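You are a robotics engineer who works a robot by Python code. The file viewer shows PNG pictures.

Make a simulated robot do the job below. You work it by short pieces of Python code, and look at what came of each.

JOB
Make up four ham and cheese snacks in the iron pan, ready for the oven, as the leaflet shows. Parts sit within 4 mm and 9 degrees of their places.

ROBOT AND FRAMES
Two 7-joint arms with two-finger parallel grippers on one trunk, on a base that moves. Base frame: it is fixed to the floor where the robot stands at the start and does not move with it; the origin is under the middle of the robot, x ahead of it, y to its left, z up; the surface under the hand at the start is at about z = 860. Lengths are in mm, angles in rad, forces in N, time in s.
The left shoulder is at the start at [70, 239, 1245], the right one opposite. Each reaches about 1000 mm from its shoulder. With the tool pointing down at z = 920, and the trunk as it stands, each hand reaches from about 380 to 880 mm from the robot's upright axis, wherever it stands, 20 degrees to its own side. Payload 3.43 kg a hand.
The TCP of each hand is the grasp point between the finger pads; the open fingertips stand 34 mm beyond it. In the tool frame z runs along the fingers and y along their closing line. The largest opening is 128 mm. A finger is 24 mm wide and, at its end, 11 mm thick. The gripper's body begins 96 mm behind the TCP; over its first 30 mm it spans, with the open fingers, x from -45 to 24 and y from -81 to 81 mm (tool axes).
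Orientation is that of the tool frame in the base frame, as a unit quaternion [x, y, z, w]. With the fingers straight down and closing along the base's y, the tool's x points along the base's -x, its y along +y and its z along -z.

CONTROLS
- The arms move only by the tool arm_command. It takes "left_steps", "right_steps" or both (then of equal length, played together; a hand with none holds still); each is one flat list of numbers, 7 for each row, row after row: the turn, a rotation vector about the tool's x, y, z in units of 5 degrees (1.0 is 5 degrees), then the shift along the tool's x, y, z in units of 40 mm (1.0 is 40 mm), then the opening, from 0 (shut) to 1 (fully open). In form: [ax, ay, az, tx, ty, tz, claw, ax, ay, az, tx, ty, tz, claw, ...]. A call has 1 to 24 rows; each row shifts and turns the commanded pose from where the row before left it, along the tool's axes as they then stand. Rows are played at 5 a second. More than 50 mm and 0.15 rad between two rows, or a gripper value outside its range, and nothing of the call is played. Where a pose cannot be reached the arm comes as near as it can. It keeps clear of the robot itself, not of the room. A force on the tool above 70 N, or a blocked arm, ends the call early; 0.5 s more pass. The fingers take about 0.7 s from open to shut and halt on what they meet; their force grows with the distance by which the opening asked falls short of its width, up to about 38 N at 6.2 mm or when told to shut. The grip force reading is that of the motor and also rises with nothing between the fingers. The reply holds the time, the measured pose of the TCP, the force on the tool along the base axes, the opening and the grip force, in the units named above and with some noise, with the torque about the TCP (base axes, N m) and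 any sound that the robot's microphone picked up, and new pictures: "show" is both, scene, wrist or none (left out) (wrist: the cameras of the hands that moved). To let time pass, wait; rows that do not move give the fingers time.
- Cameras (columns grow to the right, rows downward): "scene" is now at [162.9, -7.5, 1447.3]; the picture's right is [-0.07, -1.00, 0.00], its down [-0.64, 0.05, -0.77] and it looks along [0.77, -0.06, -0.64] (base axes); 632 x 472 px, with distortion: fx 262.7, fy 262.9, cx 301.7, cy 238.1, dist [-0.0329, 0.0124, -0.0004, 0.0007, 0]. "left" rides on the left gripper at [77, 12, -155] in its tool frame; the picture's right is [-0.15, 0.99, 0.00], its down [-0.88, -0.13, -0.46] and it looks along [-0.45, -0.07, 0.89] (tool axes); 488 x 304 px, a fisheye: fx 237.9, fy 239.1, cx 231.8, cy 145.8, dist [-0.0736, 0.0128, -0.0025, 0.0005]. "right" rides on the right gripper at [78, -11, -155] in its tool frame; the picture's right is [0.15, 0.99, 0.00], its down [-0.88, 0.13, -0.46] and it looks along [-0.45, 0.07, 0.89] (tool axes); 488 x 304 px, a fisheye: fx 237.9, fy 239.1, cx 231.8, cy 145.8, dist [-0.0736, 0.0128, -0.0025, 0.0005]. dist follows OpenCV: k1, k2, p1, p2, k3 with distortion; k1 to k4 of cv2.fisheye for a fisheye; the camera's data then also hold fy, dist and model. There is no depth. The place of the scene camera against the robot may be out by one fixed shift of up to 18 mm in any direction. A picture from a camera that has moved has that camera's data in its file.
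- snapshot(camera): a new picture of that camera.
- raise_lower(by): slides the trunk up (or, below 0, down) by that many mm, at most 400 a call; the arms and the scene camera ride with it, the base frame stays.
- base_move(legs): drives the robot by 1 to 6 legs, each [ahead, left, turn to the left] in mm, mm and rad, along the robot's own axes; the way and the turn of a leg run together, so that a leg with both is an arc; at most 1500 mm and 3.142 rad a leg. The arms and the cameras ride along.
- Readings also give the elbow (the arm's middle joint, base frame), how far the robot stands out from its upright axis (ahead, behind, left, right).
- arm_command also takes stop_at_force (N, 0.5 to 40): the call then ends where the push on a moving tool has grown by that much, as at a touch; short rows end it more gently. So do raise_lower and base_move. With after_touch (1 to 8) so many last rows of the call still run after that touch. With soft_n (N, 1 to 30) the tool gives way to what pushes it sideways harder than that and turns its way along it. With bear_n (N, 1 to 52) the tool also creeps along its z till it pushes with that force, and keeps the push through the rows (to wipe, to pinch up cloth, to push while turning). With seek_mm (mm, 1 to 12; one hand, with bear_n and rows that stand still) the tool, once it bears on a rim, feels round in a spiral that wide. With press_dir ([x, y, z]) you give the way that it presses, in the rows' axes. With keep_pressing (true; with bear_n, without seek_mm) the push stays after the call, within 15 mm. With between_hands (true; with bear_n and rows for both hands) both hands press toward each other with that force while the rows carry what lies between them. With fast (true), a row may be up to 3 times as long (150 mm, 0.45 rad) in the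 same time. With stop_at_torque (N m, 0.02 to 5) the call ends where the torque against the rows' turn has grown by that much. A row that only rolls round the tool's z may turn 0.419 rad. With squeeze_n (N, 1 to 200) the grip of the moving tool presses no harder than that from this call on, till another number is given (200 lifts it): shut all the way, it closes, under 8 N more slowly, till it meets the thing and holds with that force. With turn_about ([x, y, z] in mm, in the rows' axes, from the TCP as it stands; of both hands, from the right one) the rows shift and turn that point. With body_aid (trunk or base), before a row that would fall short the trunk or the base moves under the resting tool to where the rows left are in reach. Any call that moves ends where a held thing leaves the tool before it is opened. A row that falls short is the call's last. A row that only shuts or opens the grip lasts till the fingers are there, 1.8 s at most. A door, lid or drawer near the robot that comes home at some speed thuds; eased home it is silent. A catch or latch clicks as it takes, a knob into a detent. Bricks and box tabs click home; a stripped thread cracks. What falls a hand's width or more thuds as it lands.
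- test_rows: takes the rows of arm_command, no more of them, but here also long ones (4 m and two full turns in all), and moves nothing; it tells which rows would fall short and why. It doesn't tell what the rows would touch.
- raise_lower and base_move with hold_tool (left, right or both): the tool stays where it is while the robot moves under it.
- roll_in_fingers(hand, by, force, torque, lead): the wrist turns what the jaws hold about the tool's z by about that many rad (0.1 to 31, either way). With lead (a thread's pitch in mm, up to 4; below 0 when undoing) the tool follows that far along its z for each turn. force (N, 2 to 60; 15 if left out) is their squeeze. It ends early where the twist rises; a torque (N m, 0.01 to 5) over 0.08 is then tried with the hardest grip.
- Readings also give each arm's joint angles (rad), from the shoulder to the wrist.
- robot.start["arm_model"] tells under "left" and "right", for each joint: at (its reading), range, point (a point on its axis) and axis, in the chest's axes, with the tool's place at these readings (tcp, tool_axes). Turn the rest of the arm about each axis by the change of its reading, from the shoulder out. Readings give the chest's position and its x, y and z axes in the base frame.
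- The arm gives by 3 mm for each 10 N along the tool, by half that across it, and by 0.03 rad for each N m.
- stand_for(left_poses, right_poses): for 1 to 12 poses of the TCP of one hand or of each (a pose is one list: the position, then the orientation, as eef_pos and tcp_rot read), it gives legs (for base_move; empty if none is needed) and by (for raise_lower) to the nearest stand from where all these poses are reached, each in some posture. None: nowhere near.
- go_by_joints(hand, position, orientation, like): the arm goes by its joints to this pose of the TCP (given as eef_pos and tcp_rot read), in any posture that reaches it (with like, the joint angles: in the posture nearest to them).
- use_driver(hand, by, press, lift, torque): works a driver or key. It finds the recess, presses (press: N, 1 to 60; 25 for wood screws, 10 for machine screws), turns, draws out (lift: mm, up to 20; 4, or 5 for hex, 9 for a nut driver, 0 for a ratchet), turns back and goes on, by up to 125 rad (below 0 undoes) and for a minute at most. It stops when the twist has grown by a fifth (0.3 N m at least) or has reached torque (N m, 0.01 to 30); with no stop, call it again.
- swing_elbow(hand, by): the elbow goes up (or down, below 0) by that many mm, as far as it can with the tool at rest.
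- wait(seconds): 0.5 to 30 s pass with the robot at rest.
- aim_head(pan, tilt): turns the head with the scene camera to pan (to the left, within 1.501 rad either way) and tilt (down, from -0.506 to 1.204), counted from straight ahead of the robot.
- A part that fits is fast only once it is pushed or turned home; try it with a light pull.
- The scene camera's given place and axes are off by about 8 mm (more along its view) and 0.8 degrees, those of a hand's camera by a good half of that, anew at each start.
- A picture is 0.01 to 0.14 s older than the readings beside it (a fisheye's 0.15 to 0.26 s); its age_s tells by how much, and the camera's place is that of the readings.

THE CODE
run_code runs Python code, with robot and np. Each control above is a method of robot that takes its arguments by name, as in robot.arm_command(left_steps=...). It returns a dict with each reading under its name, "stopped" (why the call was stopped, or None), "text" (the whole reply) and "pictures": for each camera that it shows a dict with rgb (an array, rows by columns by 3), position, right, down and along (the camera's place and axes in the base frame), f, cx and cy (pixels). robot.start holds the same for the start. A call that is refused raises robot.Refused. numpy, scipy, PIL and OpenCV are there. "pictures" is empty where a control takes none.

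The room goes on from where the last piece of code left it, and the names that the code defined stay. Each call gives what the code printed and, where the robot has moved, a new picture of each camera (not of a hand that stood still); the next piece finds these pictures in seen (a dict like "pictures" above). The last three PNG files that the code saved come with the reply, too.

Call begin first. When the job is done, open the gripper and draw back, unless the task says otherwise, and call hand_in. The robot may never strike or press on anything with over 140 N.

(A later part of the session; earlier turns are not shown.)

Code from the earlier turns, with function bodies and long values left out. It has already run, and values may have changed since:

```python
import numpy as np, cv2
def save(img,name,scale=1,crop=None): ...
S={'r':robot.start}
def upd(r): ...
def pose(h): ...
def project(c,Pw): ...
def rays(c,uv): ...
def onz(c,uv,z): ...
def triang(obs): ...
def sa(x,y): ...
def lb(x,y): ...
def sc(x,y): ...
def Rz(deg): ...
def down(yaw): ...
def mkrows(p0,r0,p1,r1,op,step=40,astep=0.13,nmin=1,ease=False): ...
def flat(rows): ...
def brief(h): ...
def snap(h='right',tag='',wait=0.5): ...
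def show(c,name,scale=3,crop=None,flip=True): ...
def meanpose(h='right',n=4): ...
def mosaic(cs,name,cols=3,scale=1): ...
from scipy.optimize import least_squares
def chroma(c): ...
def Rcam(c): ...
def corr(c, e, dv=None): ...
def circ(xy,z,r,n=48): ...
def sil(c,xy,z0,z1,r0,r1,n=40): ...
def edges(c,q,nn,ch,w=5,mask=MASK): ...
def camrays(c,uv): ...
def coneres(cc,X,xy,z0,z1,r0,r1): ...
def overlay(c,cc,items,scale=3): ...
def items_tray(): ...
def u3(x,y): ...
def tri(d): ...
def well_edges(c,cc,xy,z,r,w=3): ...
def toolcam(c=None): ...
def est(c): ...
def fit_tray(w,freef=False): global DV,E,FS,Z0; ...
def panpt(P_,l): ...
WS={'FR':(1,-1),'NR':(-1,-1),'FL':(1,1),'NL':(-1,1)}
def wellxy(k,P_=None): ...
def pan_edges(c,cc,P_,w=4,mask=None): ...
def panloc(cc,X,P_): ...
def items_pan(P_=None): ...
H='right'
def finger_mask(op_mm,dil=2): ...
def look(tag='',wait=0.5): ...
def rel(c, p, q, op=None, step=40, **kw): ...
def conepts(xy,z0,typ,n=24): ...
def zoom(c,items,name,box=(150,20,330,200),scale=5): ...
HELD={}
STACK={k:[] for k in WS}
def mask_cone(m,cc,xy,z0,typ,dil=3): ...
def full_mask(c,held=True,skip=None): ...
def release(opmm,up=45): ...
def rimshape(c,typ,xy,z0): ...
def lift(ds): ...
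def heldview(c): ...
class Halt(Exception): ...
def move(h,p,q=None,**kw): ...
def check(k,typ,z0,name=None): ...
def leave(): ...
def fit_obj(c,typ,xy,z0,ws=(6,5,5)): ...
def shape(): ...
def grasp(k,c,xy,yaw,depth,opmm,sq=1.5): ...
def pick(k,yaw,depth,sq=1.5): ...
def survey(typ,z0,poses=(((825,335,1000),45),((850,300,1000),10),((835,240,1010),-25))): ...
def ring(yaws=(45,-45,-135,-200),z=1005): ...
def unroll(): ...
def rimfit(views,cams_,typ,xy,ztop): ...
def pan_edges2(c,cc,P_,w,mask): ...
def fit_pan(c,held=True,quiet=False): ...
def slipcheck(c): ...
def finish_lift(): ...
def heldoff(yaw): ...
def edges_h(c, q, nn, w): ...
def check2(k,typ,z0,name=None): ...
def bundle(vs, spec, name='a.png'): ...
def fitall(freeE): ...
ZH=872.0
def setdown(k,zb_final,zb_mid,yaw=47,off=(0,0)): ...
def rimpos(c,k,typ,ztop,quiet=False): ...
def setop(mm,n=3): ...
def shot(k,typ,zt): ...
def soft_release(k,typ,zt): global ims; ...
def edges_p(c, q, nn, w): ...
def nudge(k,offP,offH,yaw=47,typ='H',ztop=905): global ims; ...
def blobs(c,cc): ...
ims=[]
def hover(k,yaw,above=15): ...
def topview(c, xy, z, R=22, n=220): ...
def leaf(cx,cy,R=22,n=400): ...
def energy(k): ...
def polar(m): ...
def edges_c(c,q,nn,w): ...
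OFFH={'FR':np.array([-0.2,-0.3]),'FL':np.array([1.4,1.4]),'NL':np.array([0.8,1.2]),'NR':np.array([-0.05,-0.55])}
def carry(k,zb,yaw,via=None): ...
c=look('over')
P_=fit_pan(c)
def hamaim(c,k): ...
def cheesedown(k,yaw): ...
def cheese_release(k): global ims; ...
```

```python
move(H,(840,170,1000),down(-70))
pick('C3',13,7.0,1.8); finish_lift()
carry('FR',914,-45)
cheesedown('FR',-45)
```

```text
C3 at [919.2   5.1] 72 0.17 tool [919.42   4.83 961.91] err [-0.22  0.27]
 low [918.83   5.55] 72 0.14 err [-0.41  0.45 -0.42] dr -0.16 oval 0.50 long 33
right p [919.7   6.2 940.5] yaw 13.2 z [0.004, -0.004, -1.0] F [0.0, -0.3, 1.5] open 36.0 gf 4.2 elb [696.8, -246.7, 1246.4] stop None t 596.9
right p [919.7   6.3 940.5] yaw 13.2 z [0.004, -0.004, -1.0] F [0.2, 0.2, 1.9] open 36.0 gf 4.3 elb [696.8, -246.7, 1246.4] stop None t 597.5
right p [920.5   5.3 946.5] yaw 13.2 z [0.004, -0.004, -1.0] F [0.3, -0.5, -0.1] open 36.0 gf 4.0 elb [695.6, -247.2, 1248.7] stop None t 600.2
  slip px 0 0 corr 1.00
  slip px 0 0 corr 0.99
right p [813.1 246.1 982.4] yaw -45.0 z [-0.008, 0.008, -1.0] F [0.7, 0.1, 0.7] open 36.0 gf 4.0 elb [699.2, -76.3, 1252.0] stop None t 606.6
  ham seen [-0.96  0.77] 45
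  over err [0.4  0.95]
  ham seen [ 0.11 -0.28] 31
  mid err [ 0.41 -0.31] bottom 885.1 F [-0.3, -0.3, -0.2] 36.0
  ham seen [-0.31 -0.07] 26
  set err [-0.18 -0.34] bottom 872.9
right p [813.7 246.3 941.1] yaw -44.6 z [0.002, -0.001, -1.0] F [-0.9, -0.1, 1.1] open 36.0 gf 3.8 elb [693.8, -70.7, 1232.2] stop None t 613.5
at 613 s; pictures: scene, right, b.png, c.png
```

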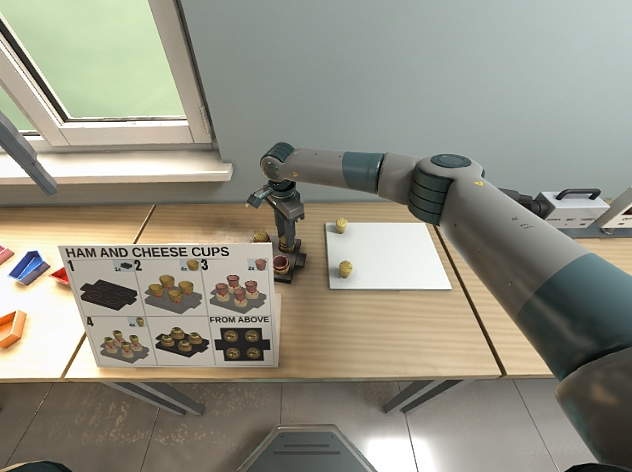

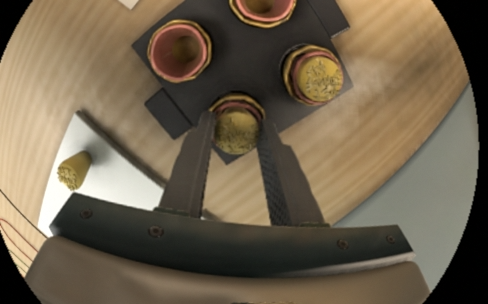

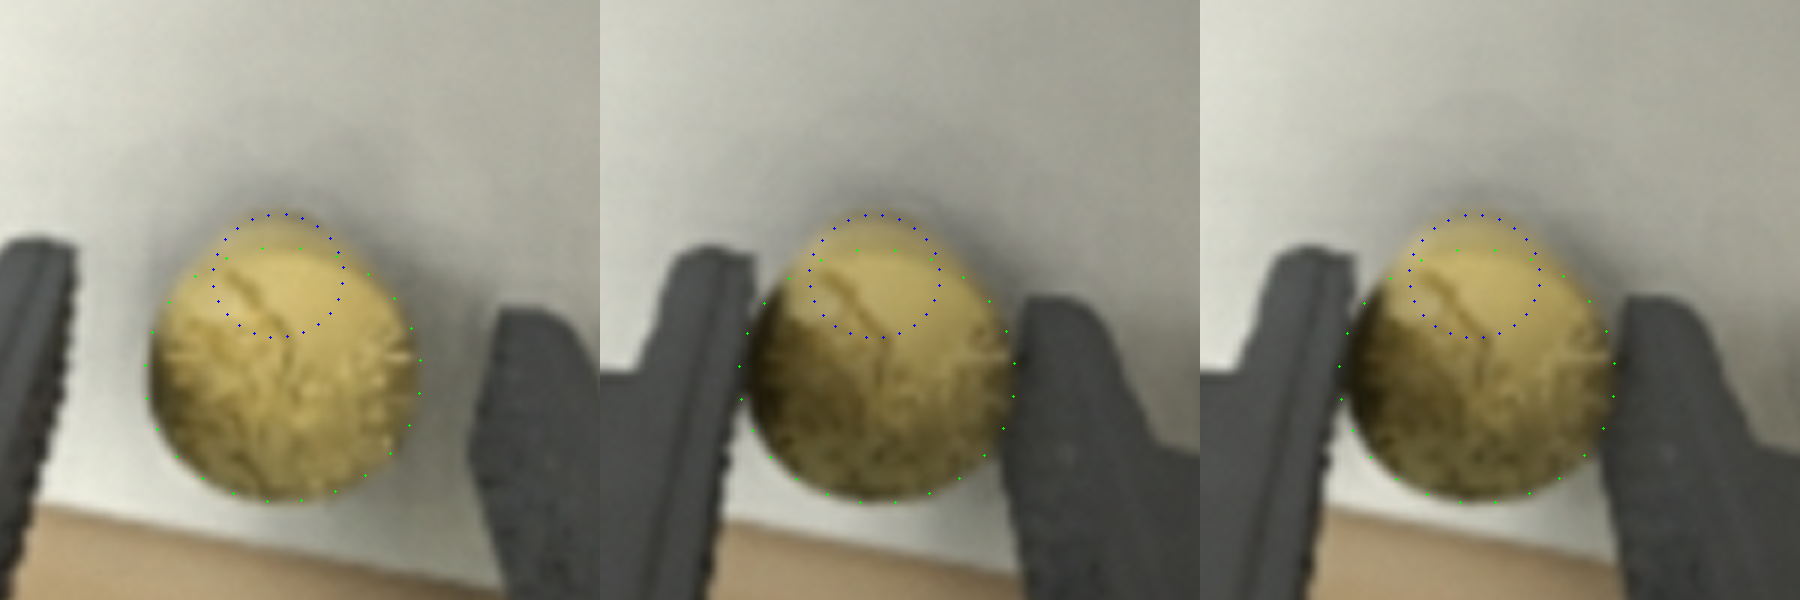

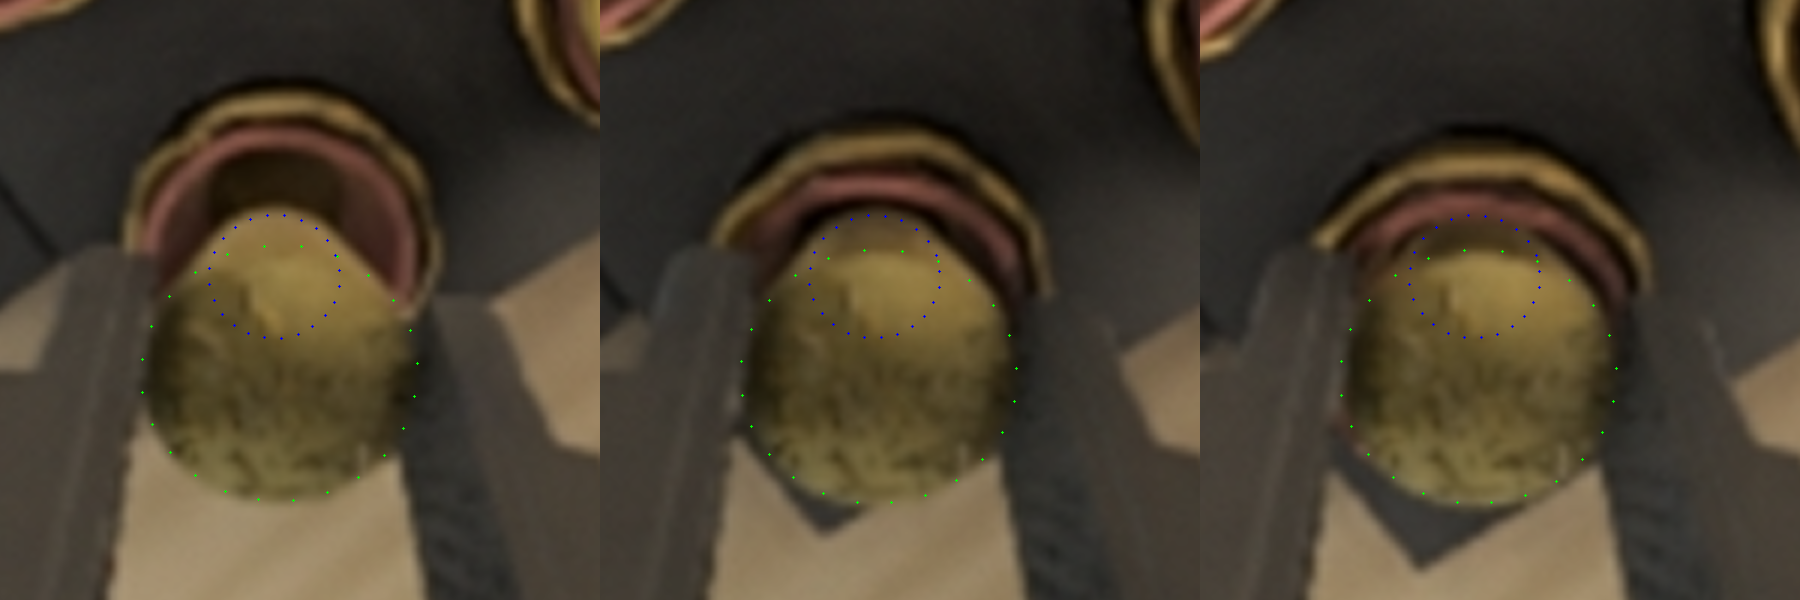

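```python
S['touched']=True
cheese_release('FR')
move(H,(850,170,1000),down(10))
pick('C2',50,7.0,1.8); finish_lift()
print(S['r']['right_joint angles'])
carry('NL',914,43,via=[((810,220),43)])
cheesedown('NL',43)
```

```text
FR C rim off [ 0.34 -0.08] r 18.5 34 tool off [ 0.3  -0.03] z 941.2
right p [814.  246.4 941.3] yaw -44.6 z [-0.001, -0.002, -1.0] F [-0.4, 0.3, 0.0] open 39.6 gf 0.0 elb [695.2, -67.5, 1234.3] stop None t 615.5
FR C rim off [-0.   -0.16] r 18.4 60 tool off [-0.28  0.04] z 941.3
FR C rim off [ 0.3  -0.15] r 18.5 60 tool off [-0.43  1.08] z 965.9
  ham seen [0.34 0.25] 55
C2 at [912.34  86.58] 72 0.16 tool [912.21  86.88 960.78] err [ 0.13 -0.3 ]
 low [911.96  86.69] 66 0.18 err [-1.19  1.87 -2.42] dr -0.01 oval 0.48 long 65
 low [913.38  87.21] 72 0.15 err [ 1.42 -0.81 -1.49] dr 0.15 oval 0.55 long 64
 low [912.13  86.12] 72 0.14 err [ 0.24  0.94 -0.26] dr 0.03 oval 0.53 long 65
 low [912.14  86.41] 72 0.16 err [ 0.16  1.16 -0.37] dr 0.07 oval 0.52 long 64
right p [911.9  85.1 941.6] yaw 50.0 z [0.006, 0.007, -1.0] F [-0.4, -0.5, 0.7] open 35.6 gf 4.5 elb [706.7, -177.3, 1264.9] stop None t 636.6
right p [911.9  85.2 941.6] yaw 50.0 z [0.006, 0.007, -1.0] F [-0.2, -0.3, -0.9] open 35.6 gf 4.9 elb [706.7, -177.3, 1264.9] stop None t 637.2
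right p [912.6  85.1 945.8] yaw 50.0 z [0.006, 0.007, -1.0] F [0.3, -0.6, -0.3] open 35.6 gf 4.6 elb [707.4, -180.0, 1269.1] stop None t 639.8
  slip px 0 0 corr 1.00
  slip px 0 0 corr 0.99
[1.543, 0.328, -1.749, 1.189, -1.529, 1.375, -2.978]
right p [732.9 324.8 982.5] yaw 43.2 z [0.001, -0.002, -1.0] F [0.1, 0.6, -0.8] open 35.6 gf 4.7 elb [680.4, -4.4, 1285.5] stop None t 647.3
  ham seen [-0.91 -0.91] 42
  over err [0.34 1.24]
  ham seen [ 0.54 -1.49] 30
  mid err [ 0.32 -0.18] bottom 883.8 F [-0.4, -0.5, -1.0] 35.6
  ham seen [ 0.29 -1.22] 15
  set err [0.3  0.02] bottom 873.0
right p [735.  326.4 940.5] yaw 43.2 z [0.001, -0.002, -1.0] F [0.9, 0.5, 1.2] open 35.6 gf 4.7 elb [677.5, -0.9, 1260.9] stop None t 653.9
at 654 s; pictures: scene, right, a.png, b.png, c.png
```

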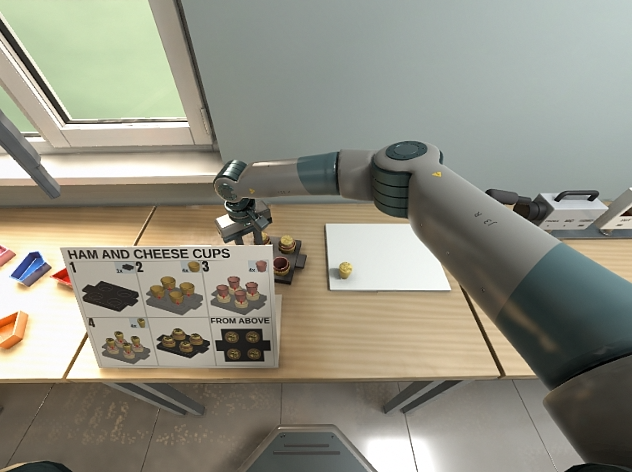

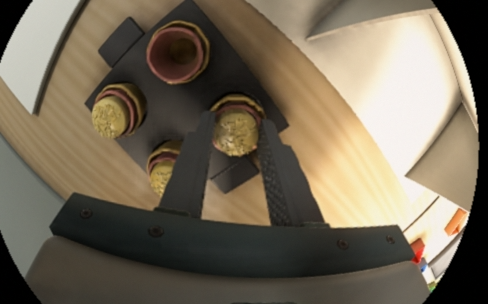

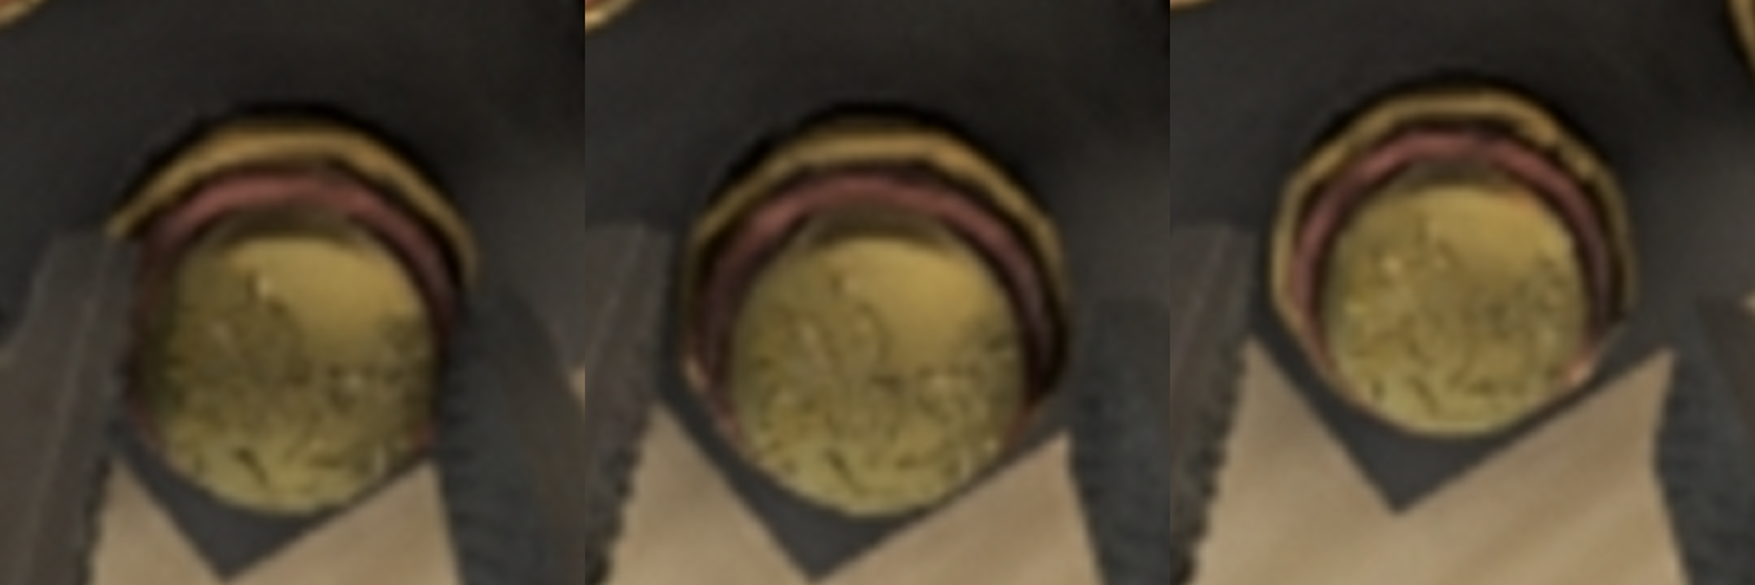

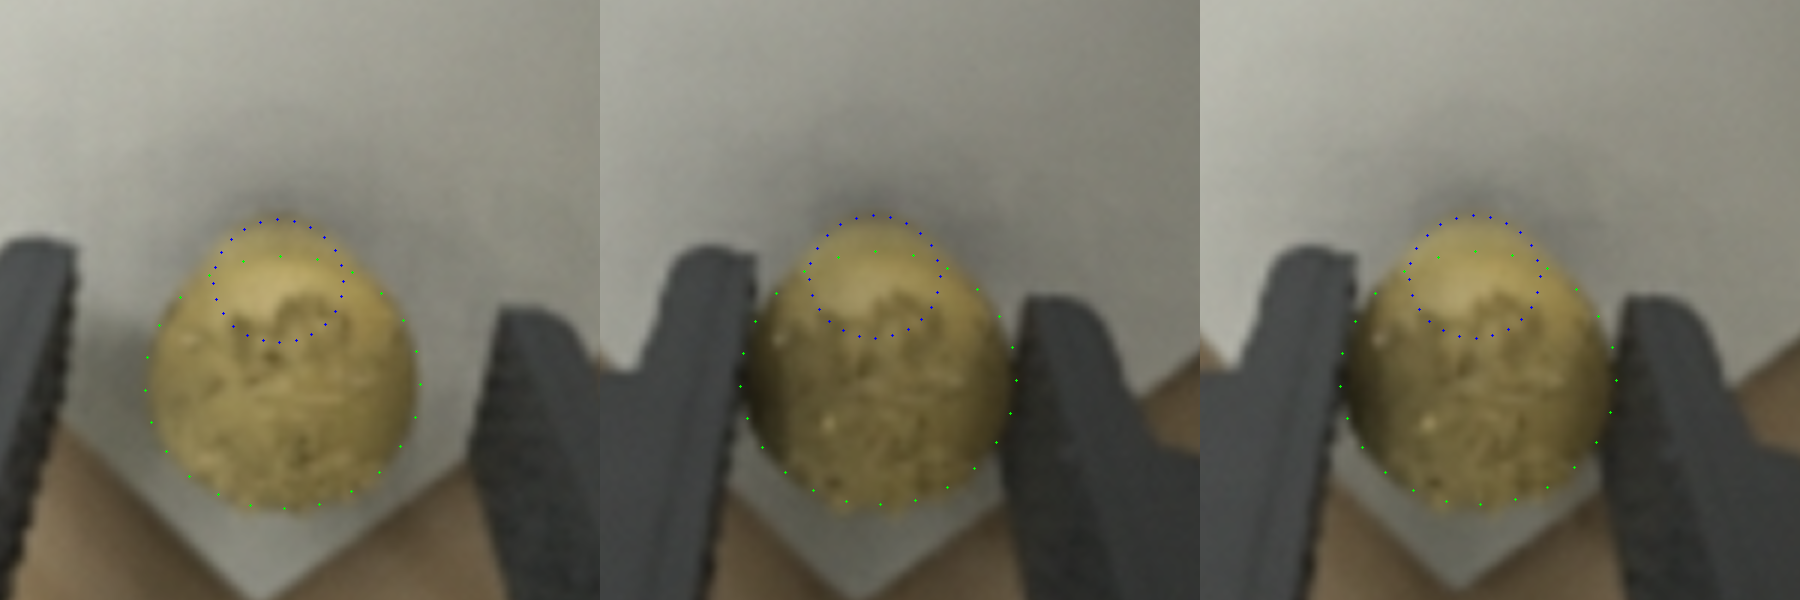

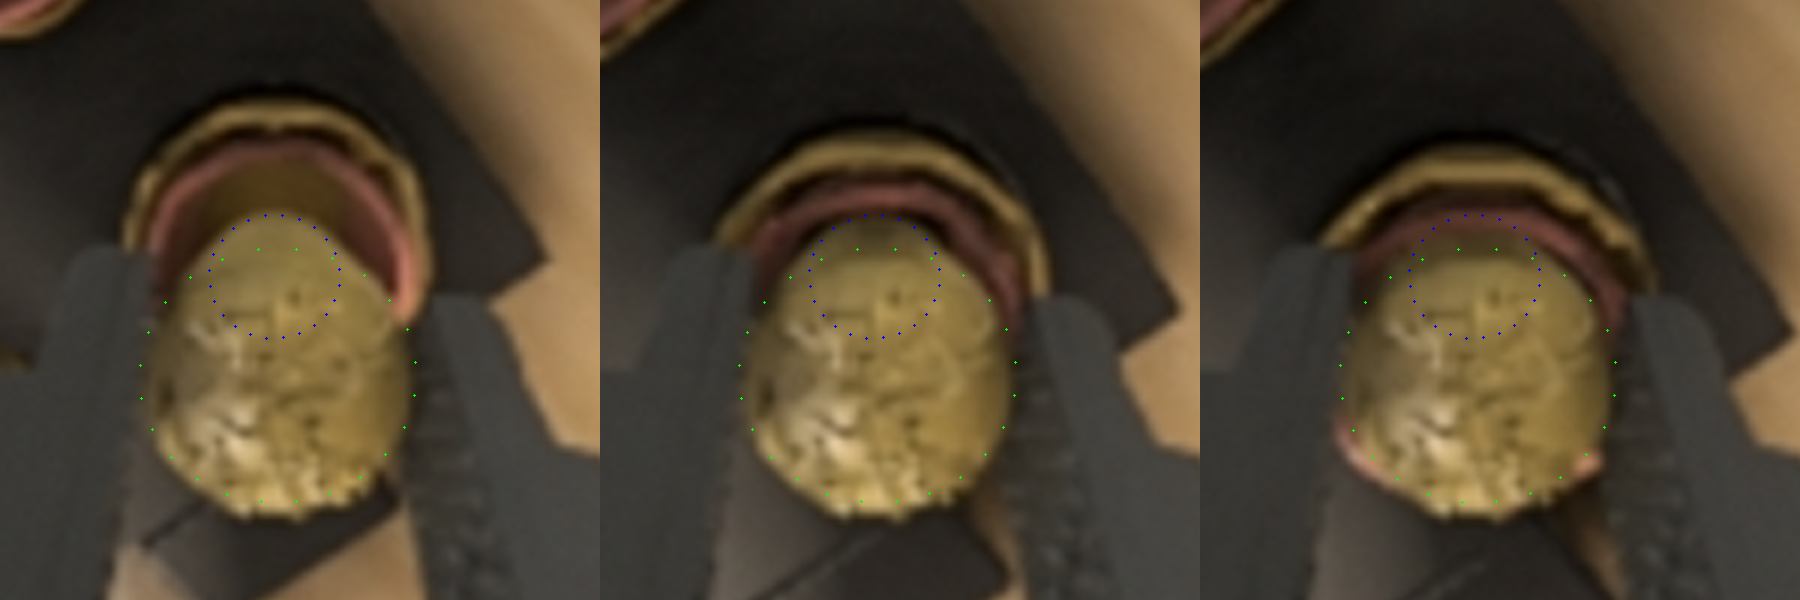

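```python
cheese_release('NL')
move(H,(810,200,1000),down(35))
move(H,(800,120,1000),down(-60))
pick('C1',-148,7.0,1.8); finish_lift()
carry('NR',914,48,via=[((800,120),-60),((810,190),48)])
cheesedown('NR',48)
```

```text
NL C rim off [ 0.12 -0.45] r 19.7 33 tool off [-0.22 -0.34] z 942.0
right p [735.4 326.5 941. ] yaw 43.2 z [-0.0, -0.004, -1.0] F [-0.2, 0.2, 0.0] open 39.5 gf 0.0 elb [675.9, 3.0, 1263.2] stop None t 655.9
NL C rim off [0.59 0.09] r 18.6 60 tool off [ 0.28 -0.58] z 942.5
NL C rim off [ 0.33 -0.02] r 18.7 60 tool off [ 0.31 -0.69] z 966.4
  ham seen [-0.33 -0.23] 80
C1 at [742.96  63.57] 72 0.15 tool [742.39  63.41 962.31] err [0.57 0.15]
 low [744.55  63.86] 71 0.18 err [ 0.12 -0.8   0.75] dr -0.03 oval 0.59 long 43
 low [743.24  63.3 ] 70 0.17 err [-0.93  0.14 -0.7 ] dr 0.06 oval 0.50 long 45
 low [743.38  63.84] 72 0.18 err [-0.06 -0.45 -0.33] dr 0.02 oval 0.58 long 43
right p [744.9  64.4 940.1] yaw -148.0 z [-0.002, 0.001, -1.0] F [0.3, -0.3, -0.2] open 36.2 gf 4.1 elb [695.0, -259.8, 1274.5] stop None t 678.5
right p [744.9  64.4 940.1] yaw -148.0 z [-0.002, 0.001, -1.0] F [0.3, 0.9, -0.1] open 36.2 gf 4.3 elb [695.0, -259.8, 1274.5] stop None t 679.1
right p [745.4  64.3 946.6] yaw -148.0 z [-0.002, 0.001, -1.0] F [-0.4, 0.1, 0.3] open 36.2 gf 4.6 elb [695.7, -259.9, 1278.9] stop None t 681.9
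  slip px 0 0 corr 1.00
  slip px 0 0 corr 0.99
right p [733.6 249.5 981.5] yaw 48.0 z [0.005, 0.004, -1.0] F [0.0, -0.4, 0.8] open 36.2 gf 4.1 elb [704.8, -85.8, 1293.8] stop None t 695.4
  ham seen [ 1.25 -0.09] 49
  over err [ 0.13 -3.31]
  ham seen [ 0.28 -0.88] 31
  mid err [-0.02  0.26] bottom 883.9 F [-0.5, 0.5, -0.7] 36.2
  ham seen [-0.27 -0.76] 25
  set err [ 0.48 -0.29] bottom 872.9
right p [732.8 246.4 941.5] yaw 48.0 z [0.004, -0.005, -1.0] F [-0.6, 0.6, 1.6] open 36.2 gf 4.8 elb [700.5, -80.7, 1268.4] stop None t 702.3
at 702 s; pictures: scene, right, a.png, b.png, c.png
```

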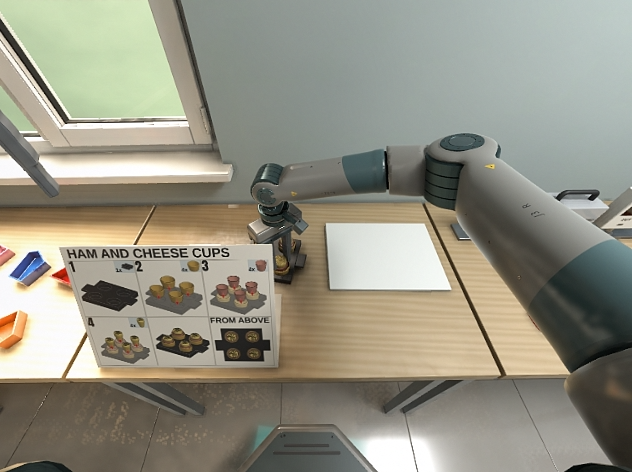

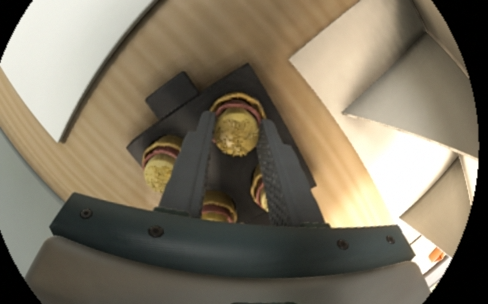

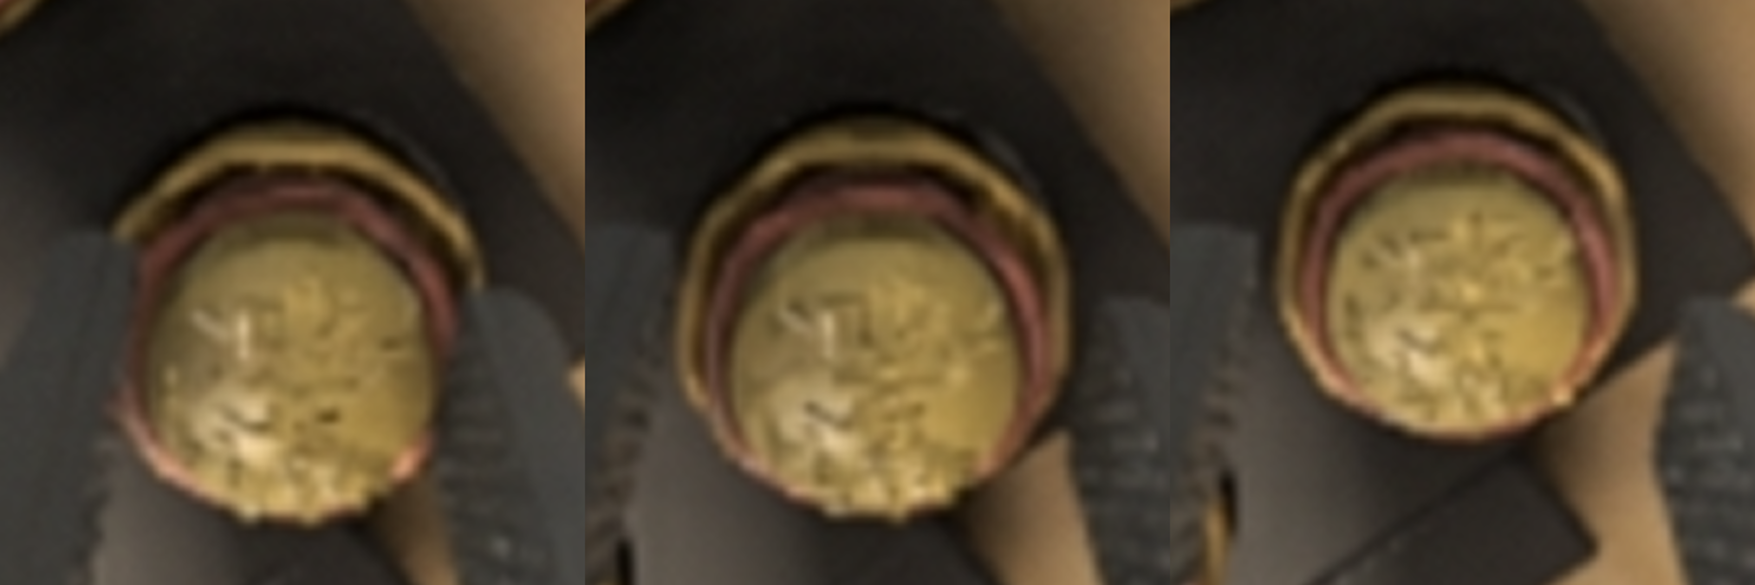

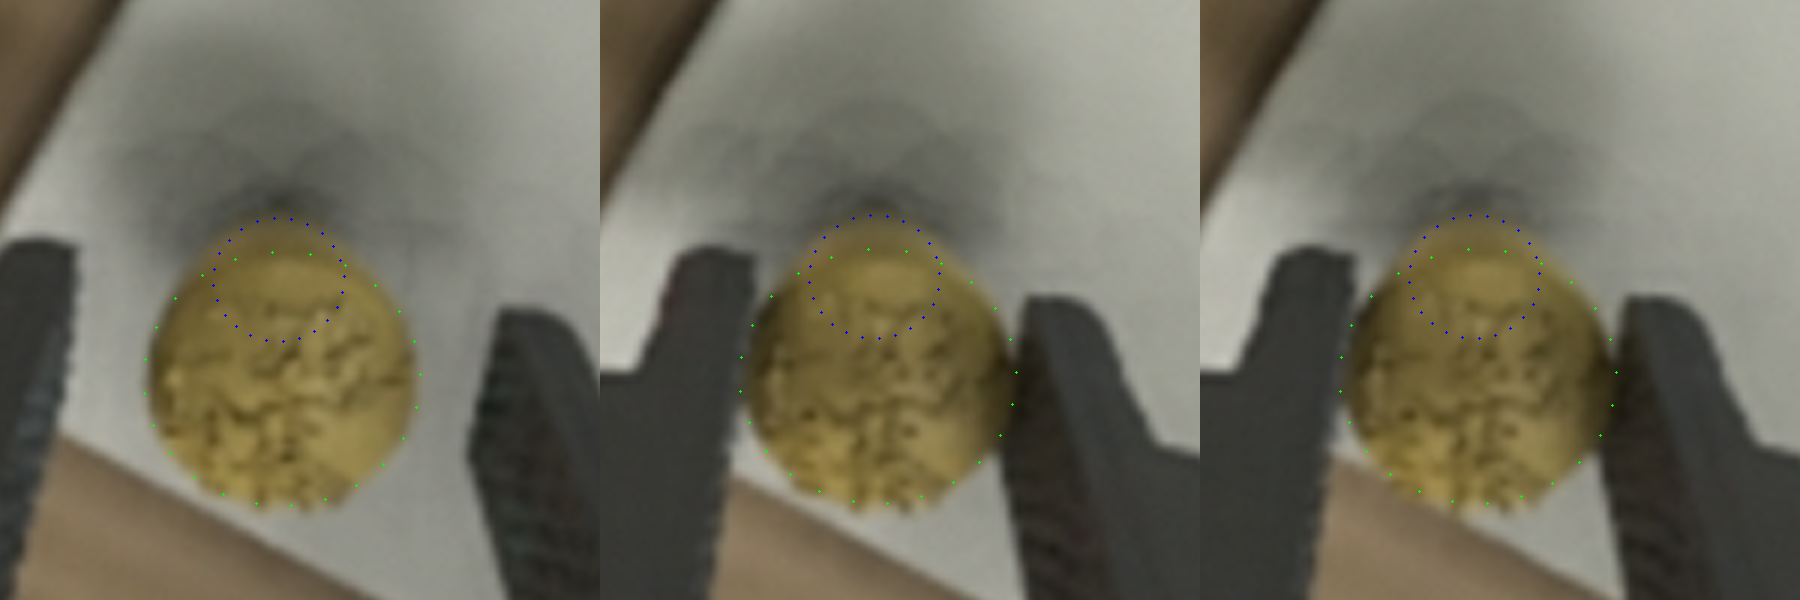

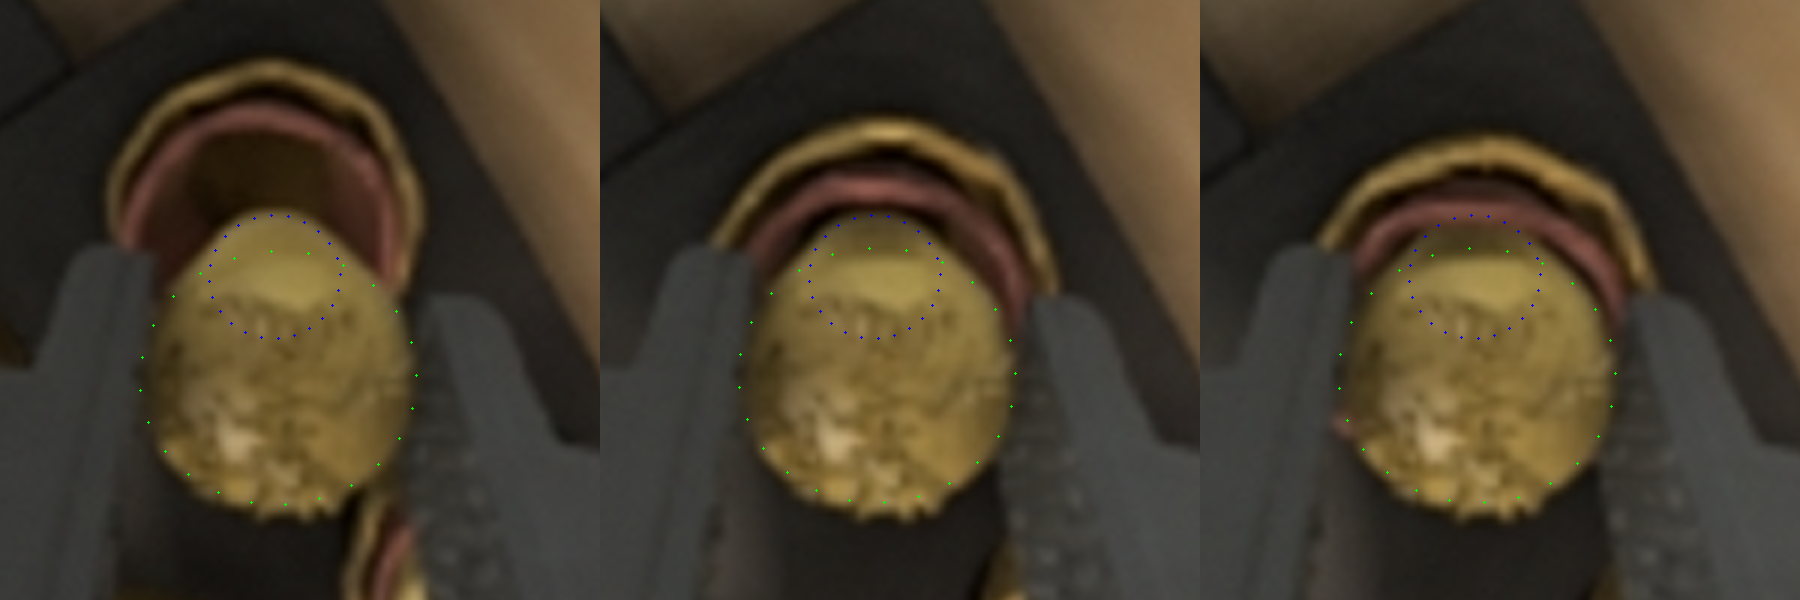

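```python
cheese_release('NR')
move(H,(790,260,1005),down(45))
RV4=ring(z=1010); unroll()
Q4p,C4p=bundle(RV4,{k:('P',894) for k in WS},'c.png')
Q4h,C4h=bundle(RV4,{k:('H',904) for k in WS},'b.png')
Q4c,C4c=bundle(RV4,{k:('C',912) for k in WS},'a.png')
```

```text
NR C rim off [-0.3  -1.12] r 18.8 35 tool off [-0.4  -1.03] z 941.1
right p [733.6 246.9 941.7] yaw 48.0 z [0.003, -0.007, -1.0] F [-0.3, -0.3, 0.4] open 39.7 gf 0.0 elb [699.4, -81.6, 1268.2] stop None t 704.4
NR C rim off [-0.1  -1.19] r 18.6 60 tool off [-0.3  -0.89] z 941.5
NR C rim off [-0.26 -1.4 ] r 18.6 60 tool off [-0.18 -0.86] z 966.6
  ham seen [ 0.63 -1.54] 63
pan [774.31 287.46] -1.01 z 876.1 med 0.11
FR P off [ 0.79 -0.43] top 891.8 (over pan 15.7) r 27.6 107
NR P off [-1.01 -1.87] top 892.6 (over pan 16.5) r 27.9 86
FL P off [1.3  0.99] top 894.2 (over pan 18.1) r 27.8 93
NL P off [0.53 1.37] top 894.1 (over pan 18.0) r 27.8 83
pan [774.32 287.49] -1.02 z 876.2 med 0.12
FR H off [ 0.23 -0.52] top 904.6 (over pan 28.4) r 23.8 164
NR H off [ 0.11 -1.44] top 905.1 (over pan 28.9) r 23.7 151
FL H off [1.19 1.47] top 905.3 (over pan 29.1) r 23.7 187
NL H off [0.66 1.39] top 905.7 (over pan 29.5) r 23.6 171
pan [774.38 287.48] -1.01 z 876.2 med 0.12
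FR C off [ 1.07 -0.47] top 911.1 (over pan 34.9) r 18.5 187
NR C off [ 0.1  -1.24] top 911.2 (over pan 35.0) r 18.4 185
FL C off [0.67 1.08] top 911.3 (over pan 35.1) r 18.5 195
NL C off [0.77 0.94] top 911.6 (over pan 35.4) r 18.4 185
at 731 s; pictures: scene, right, c.png, b.png, a.png
```

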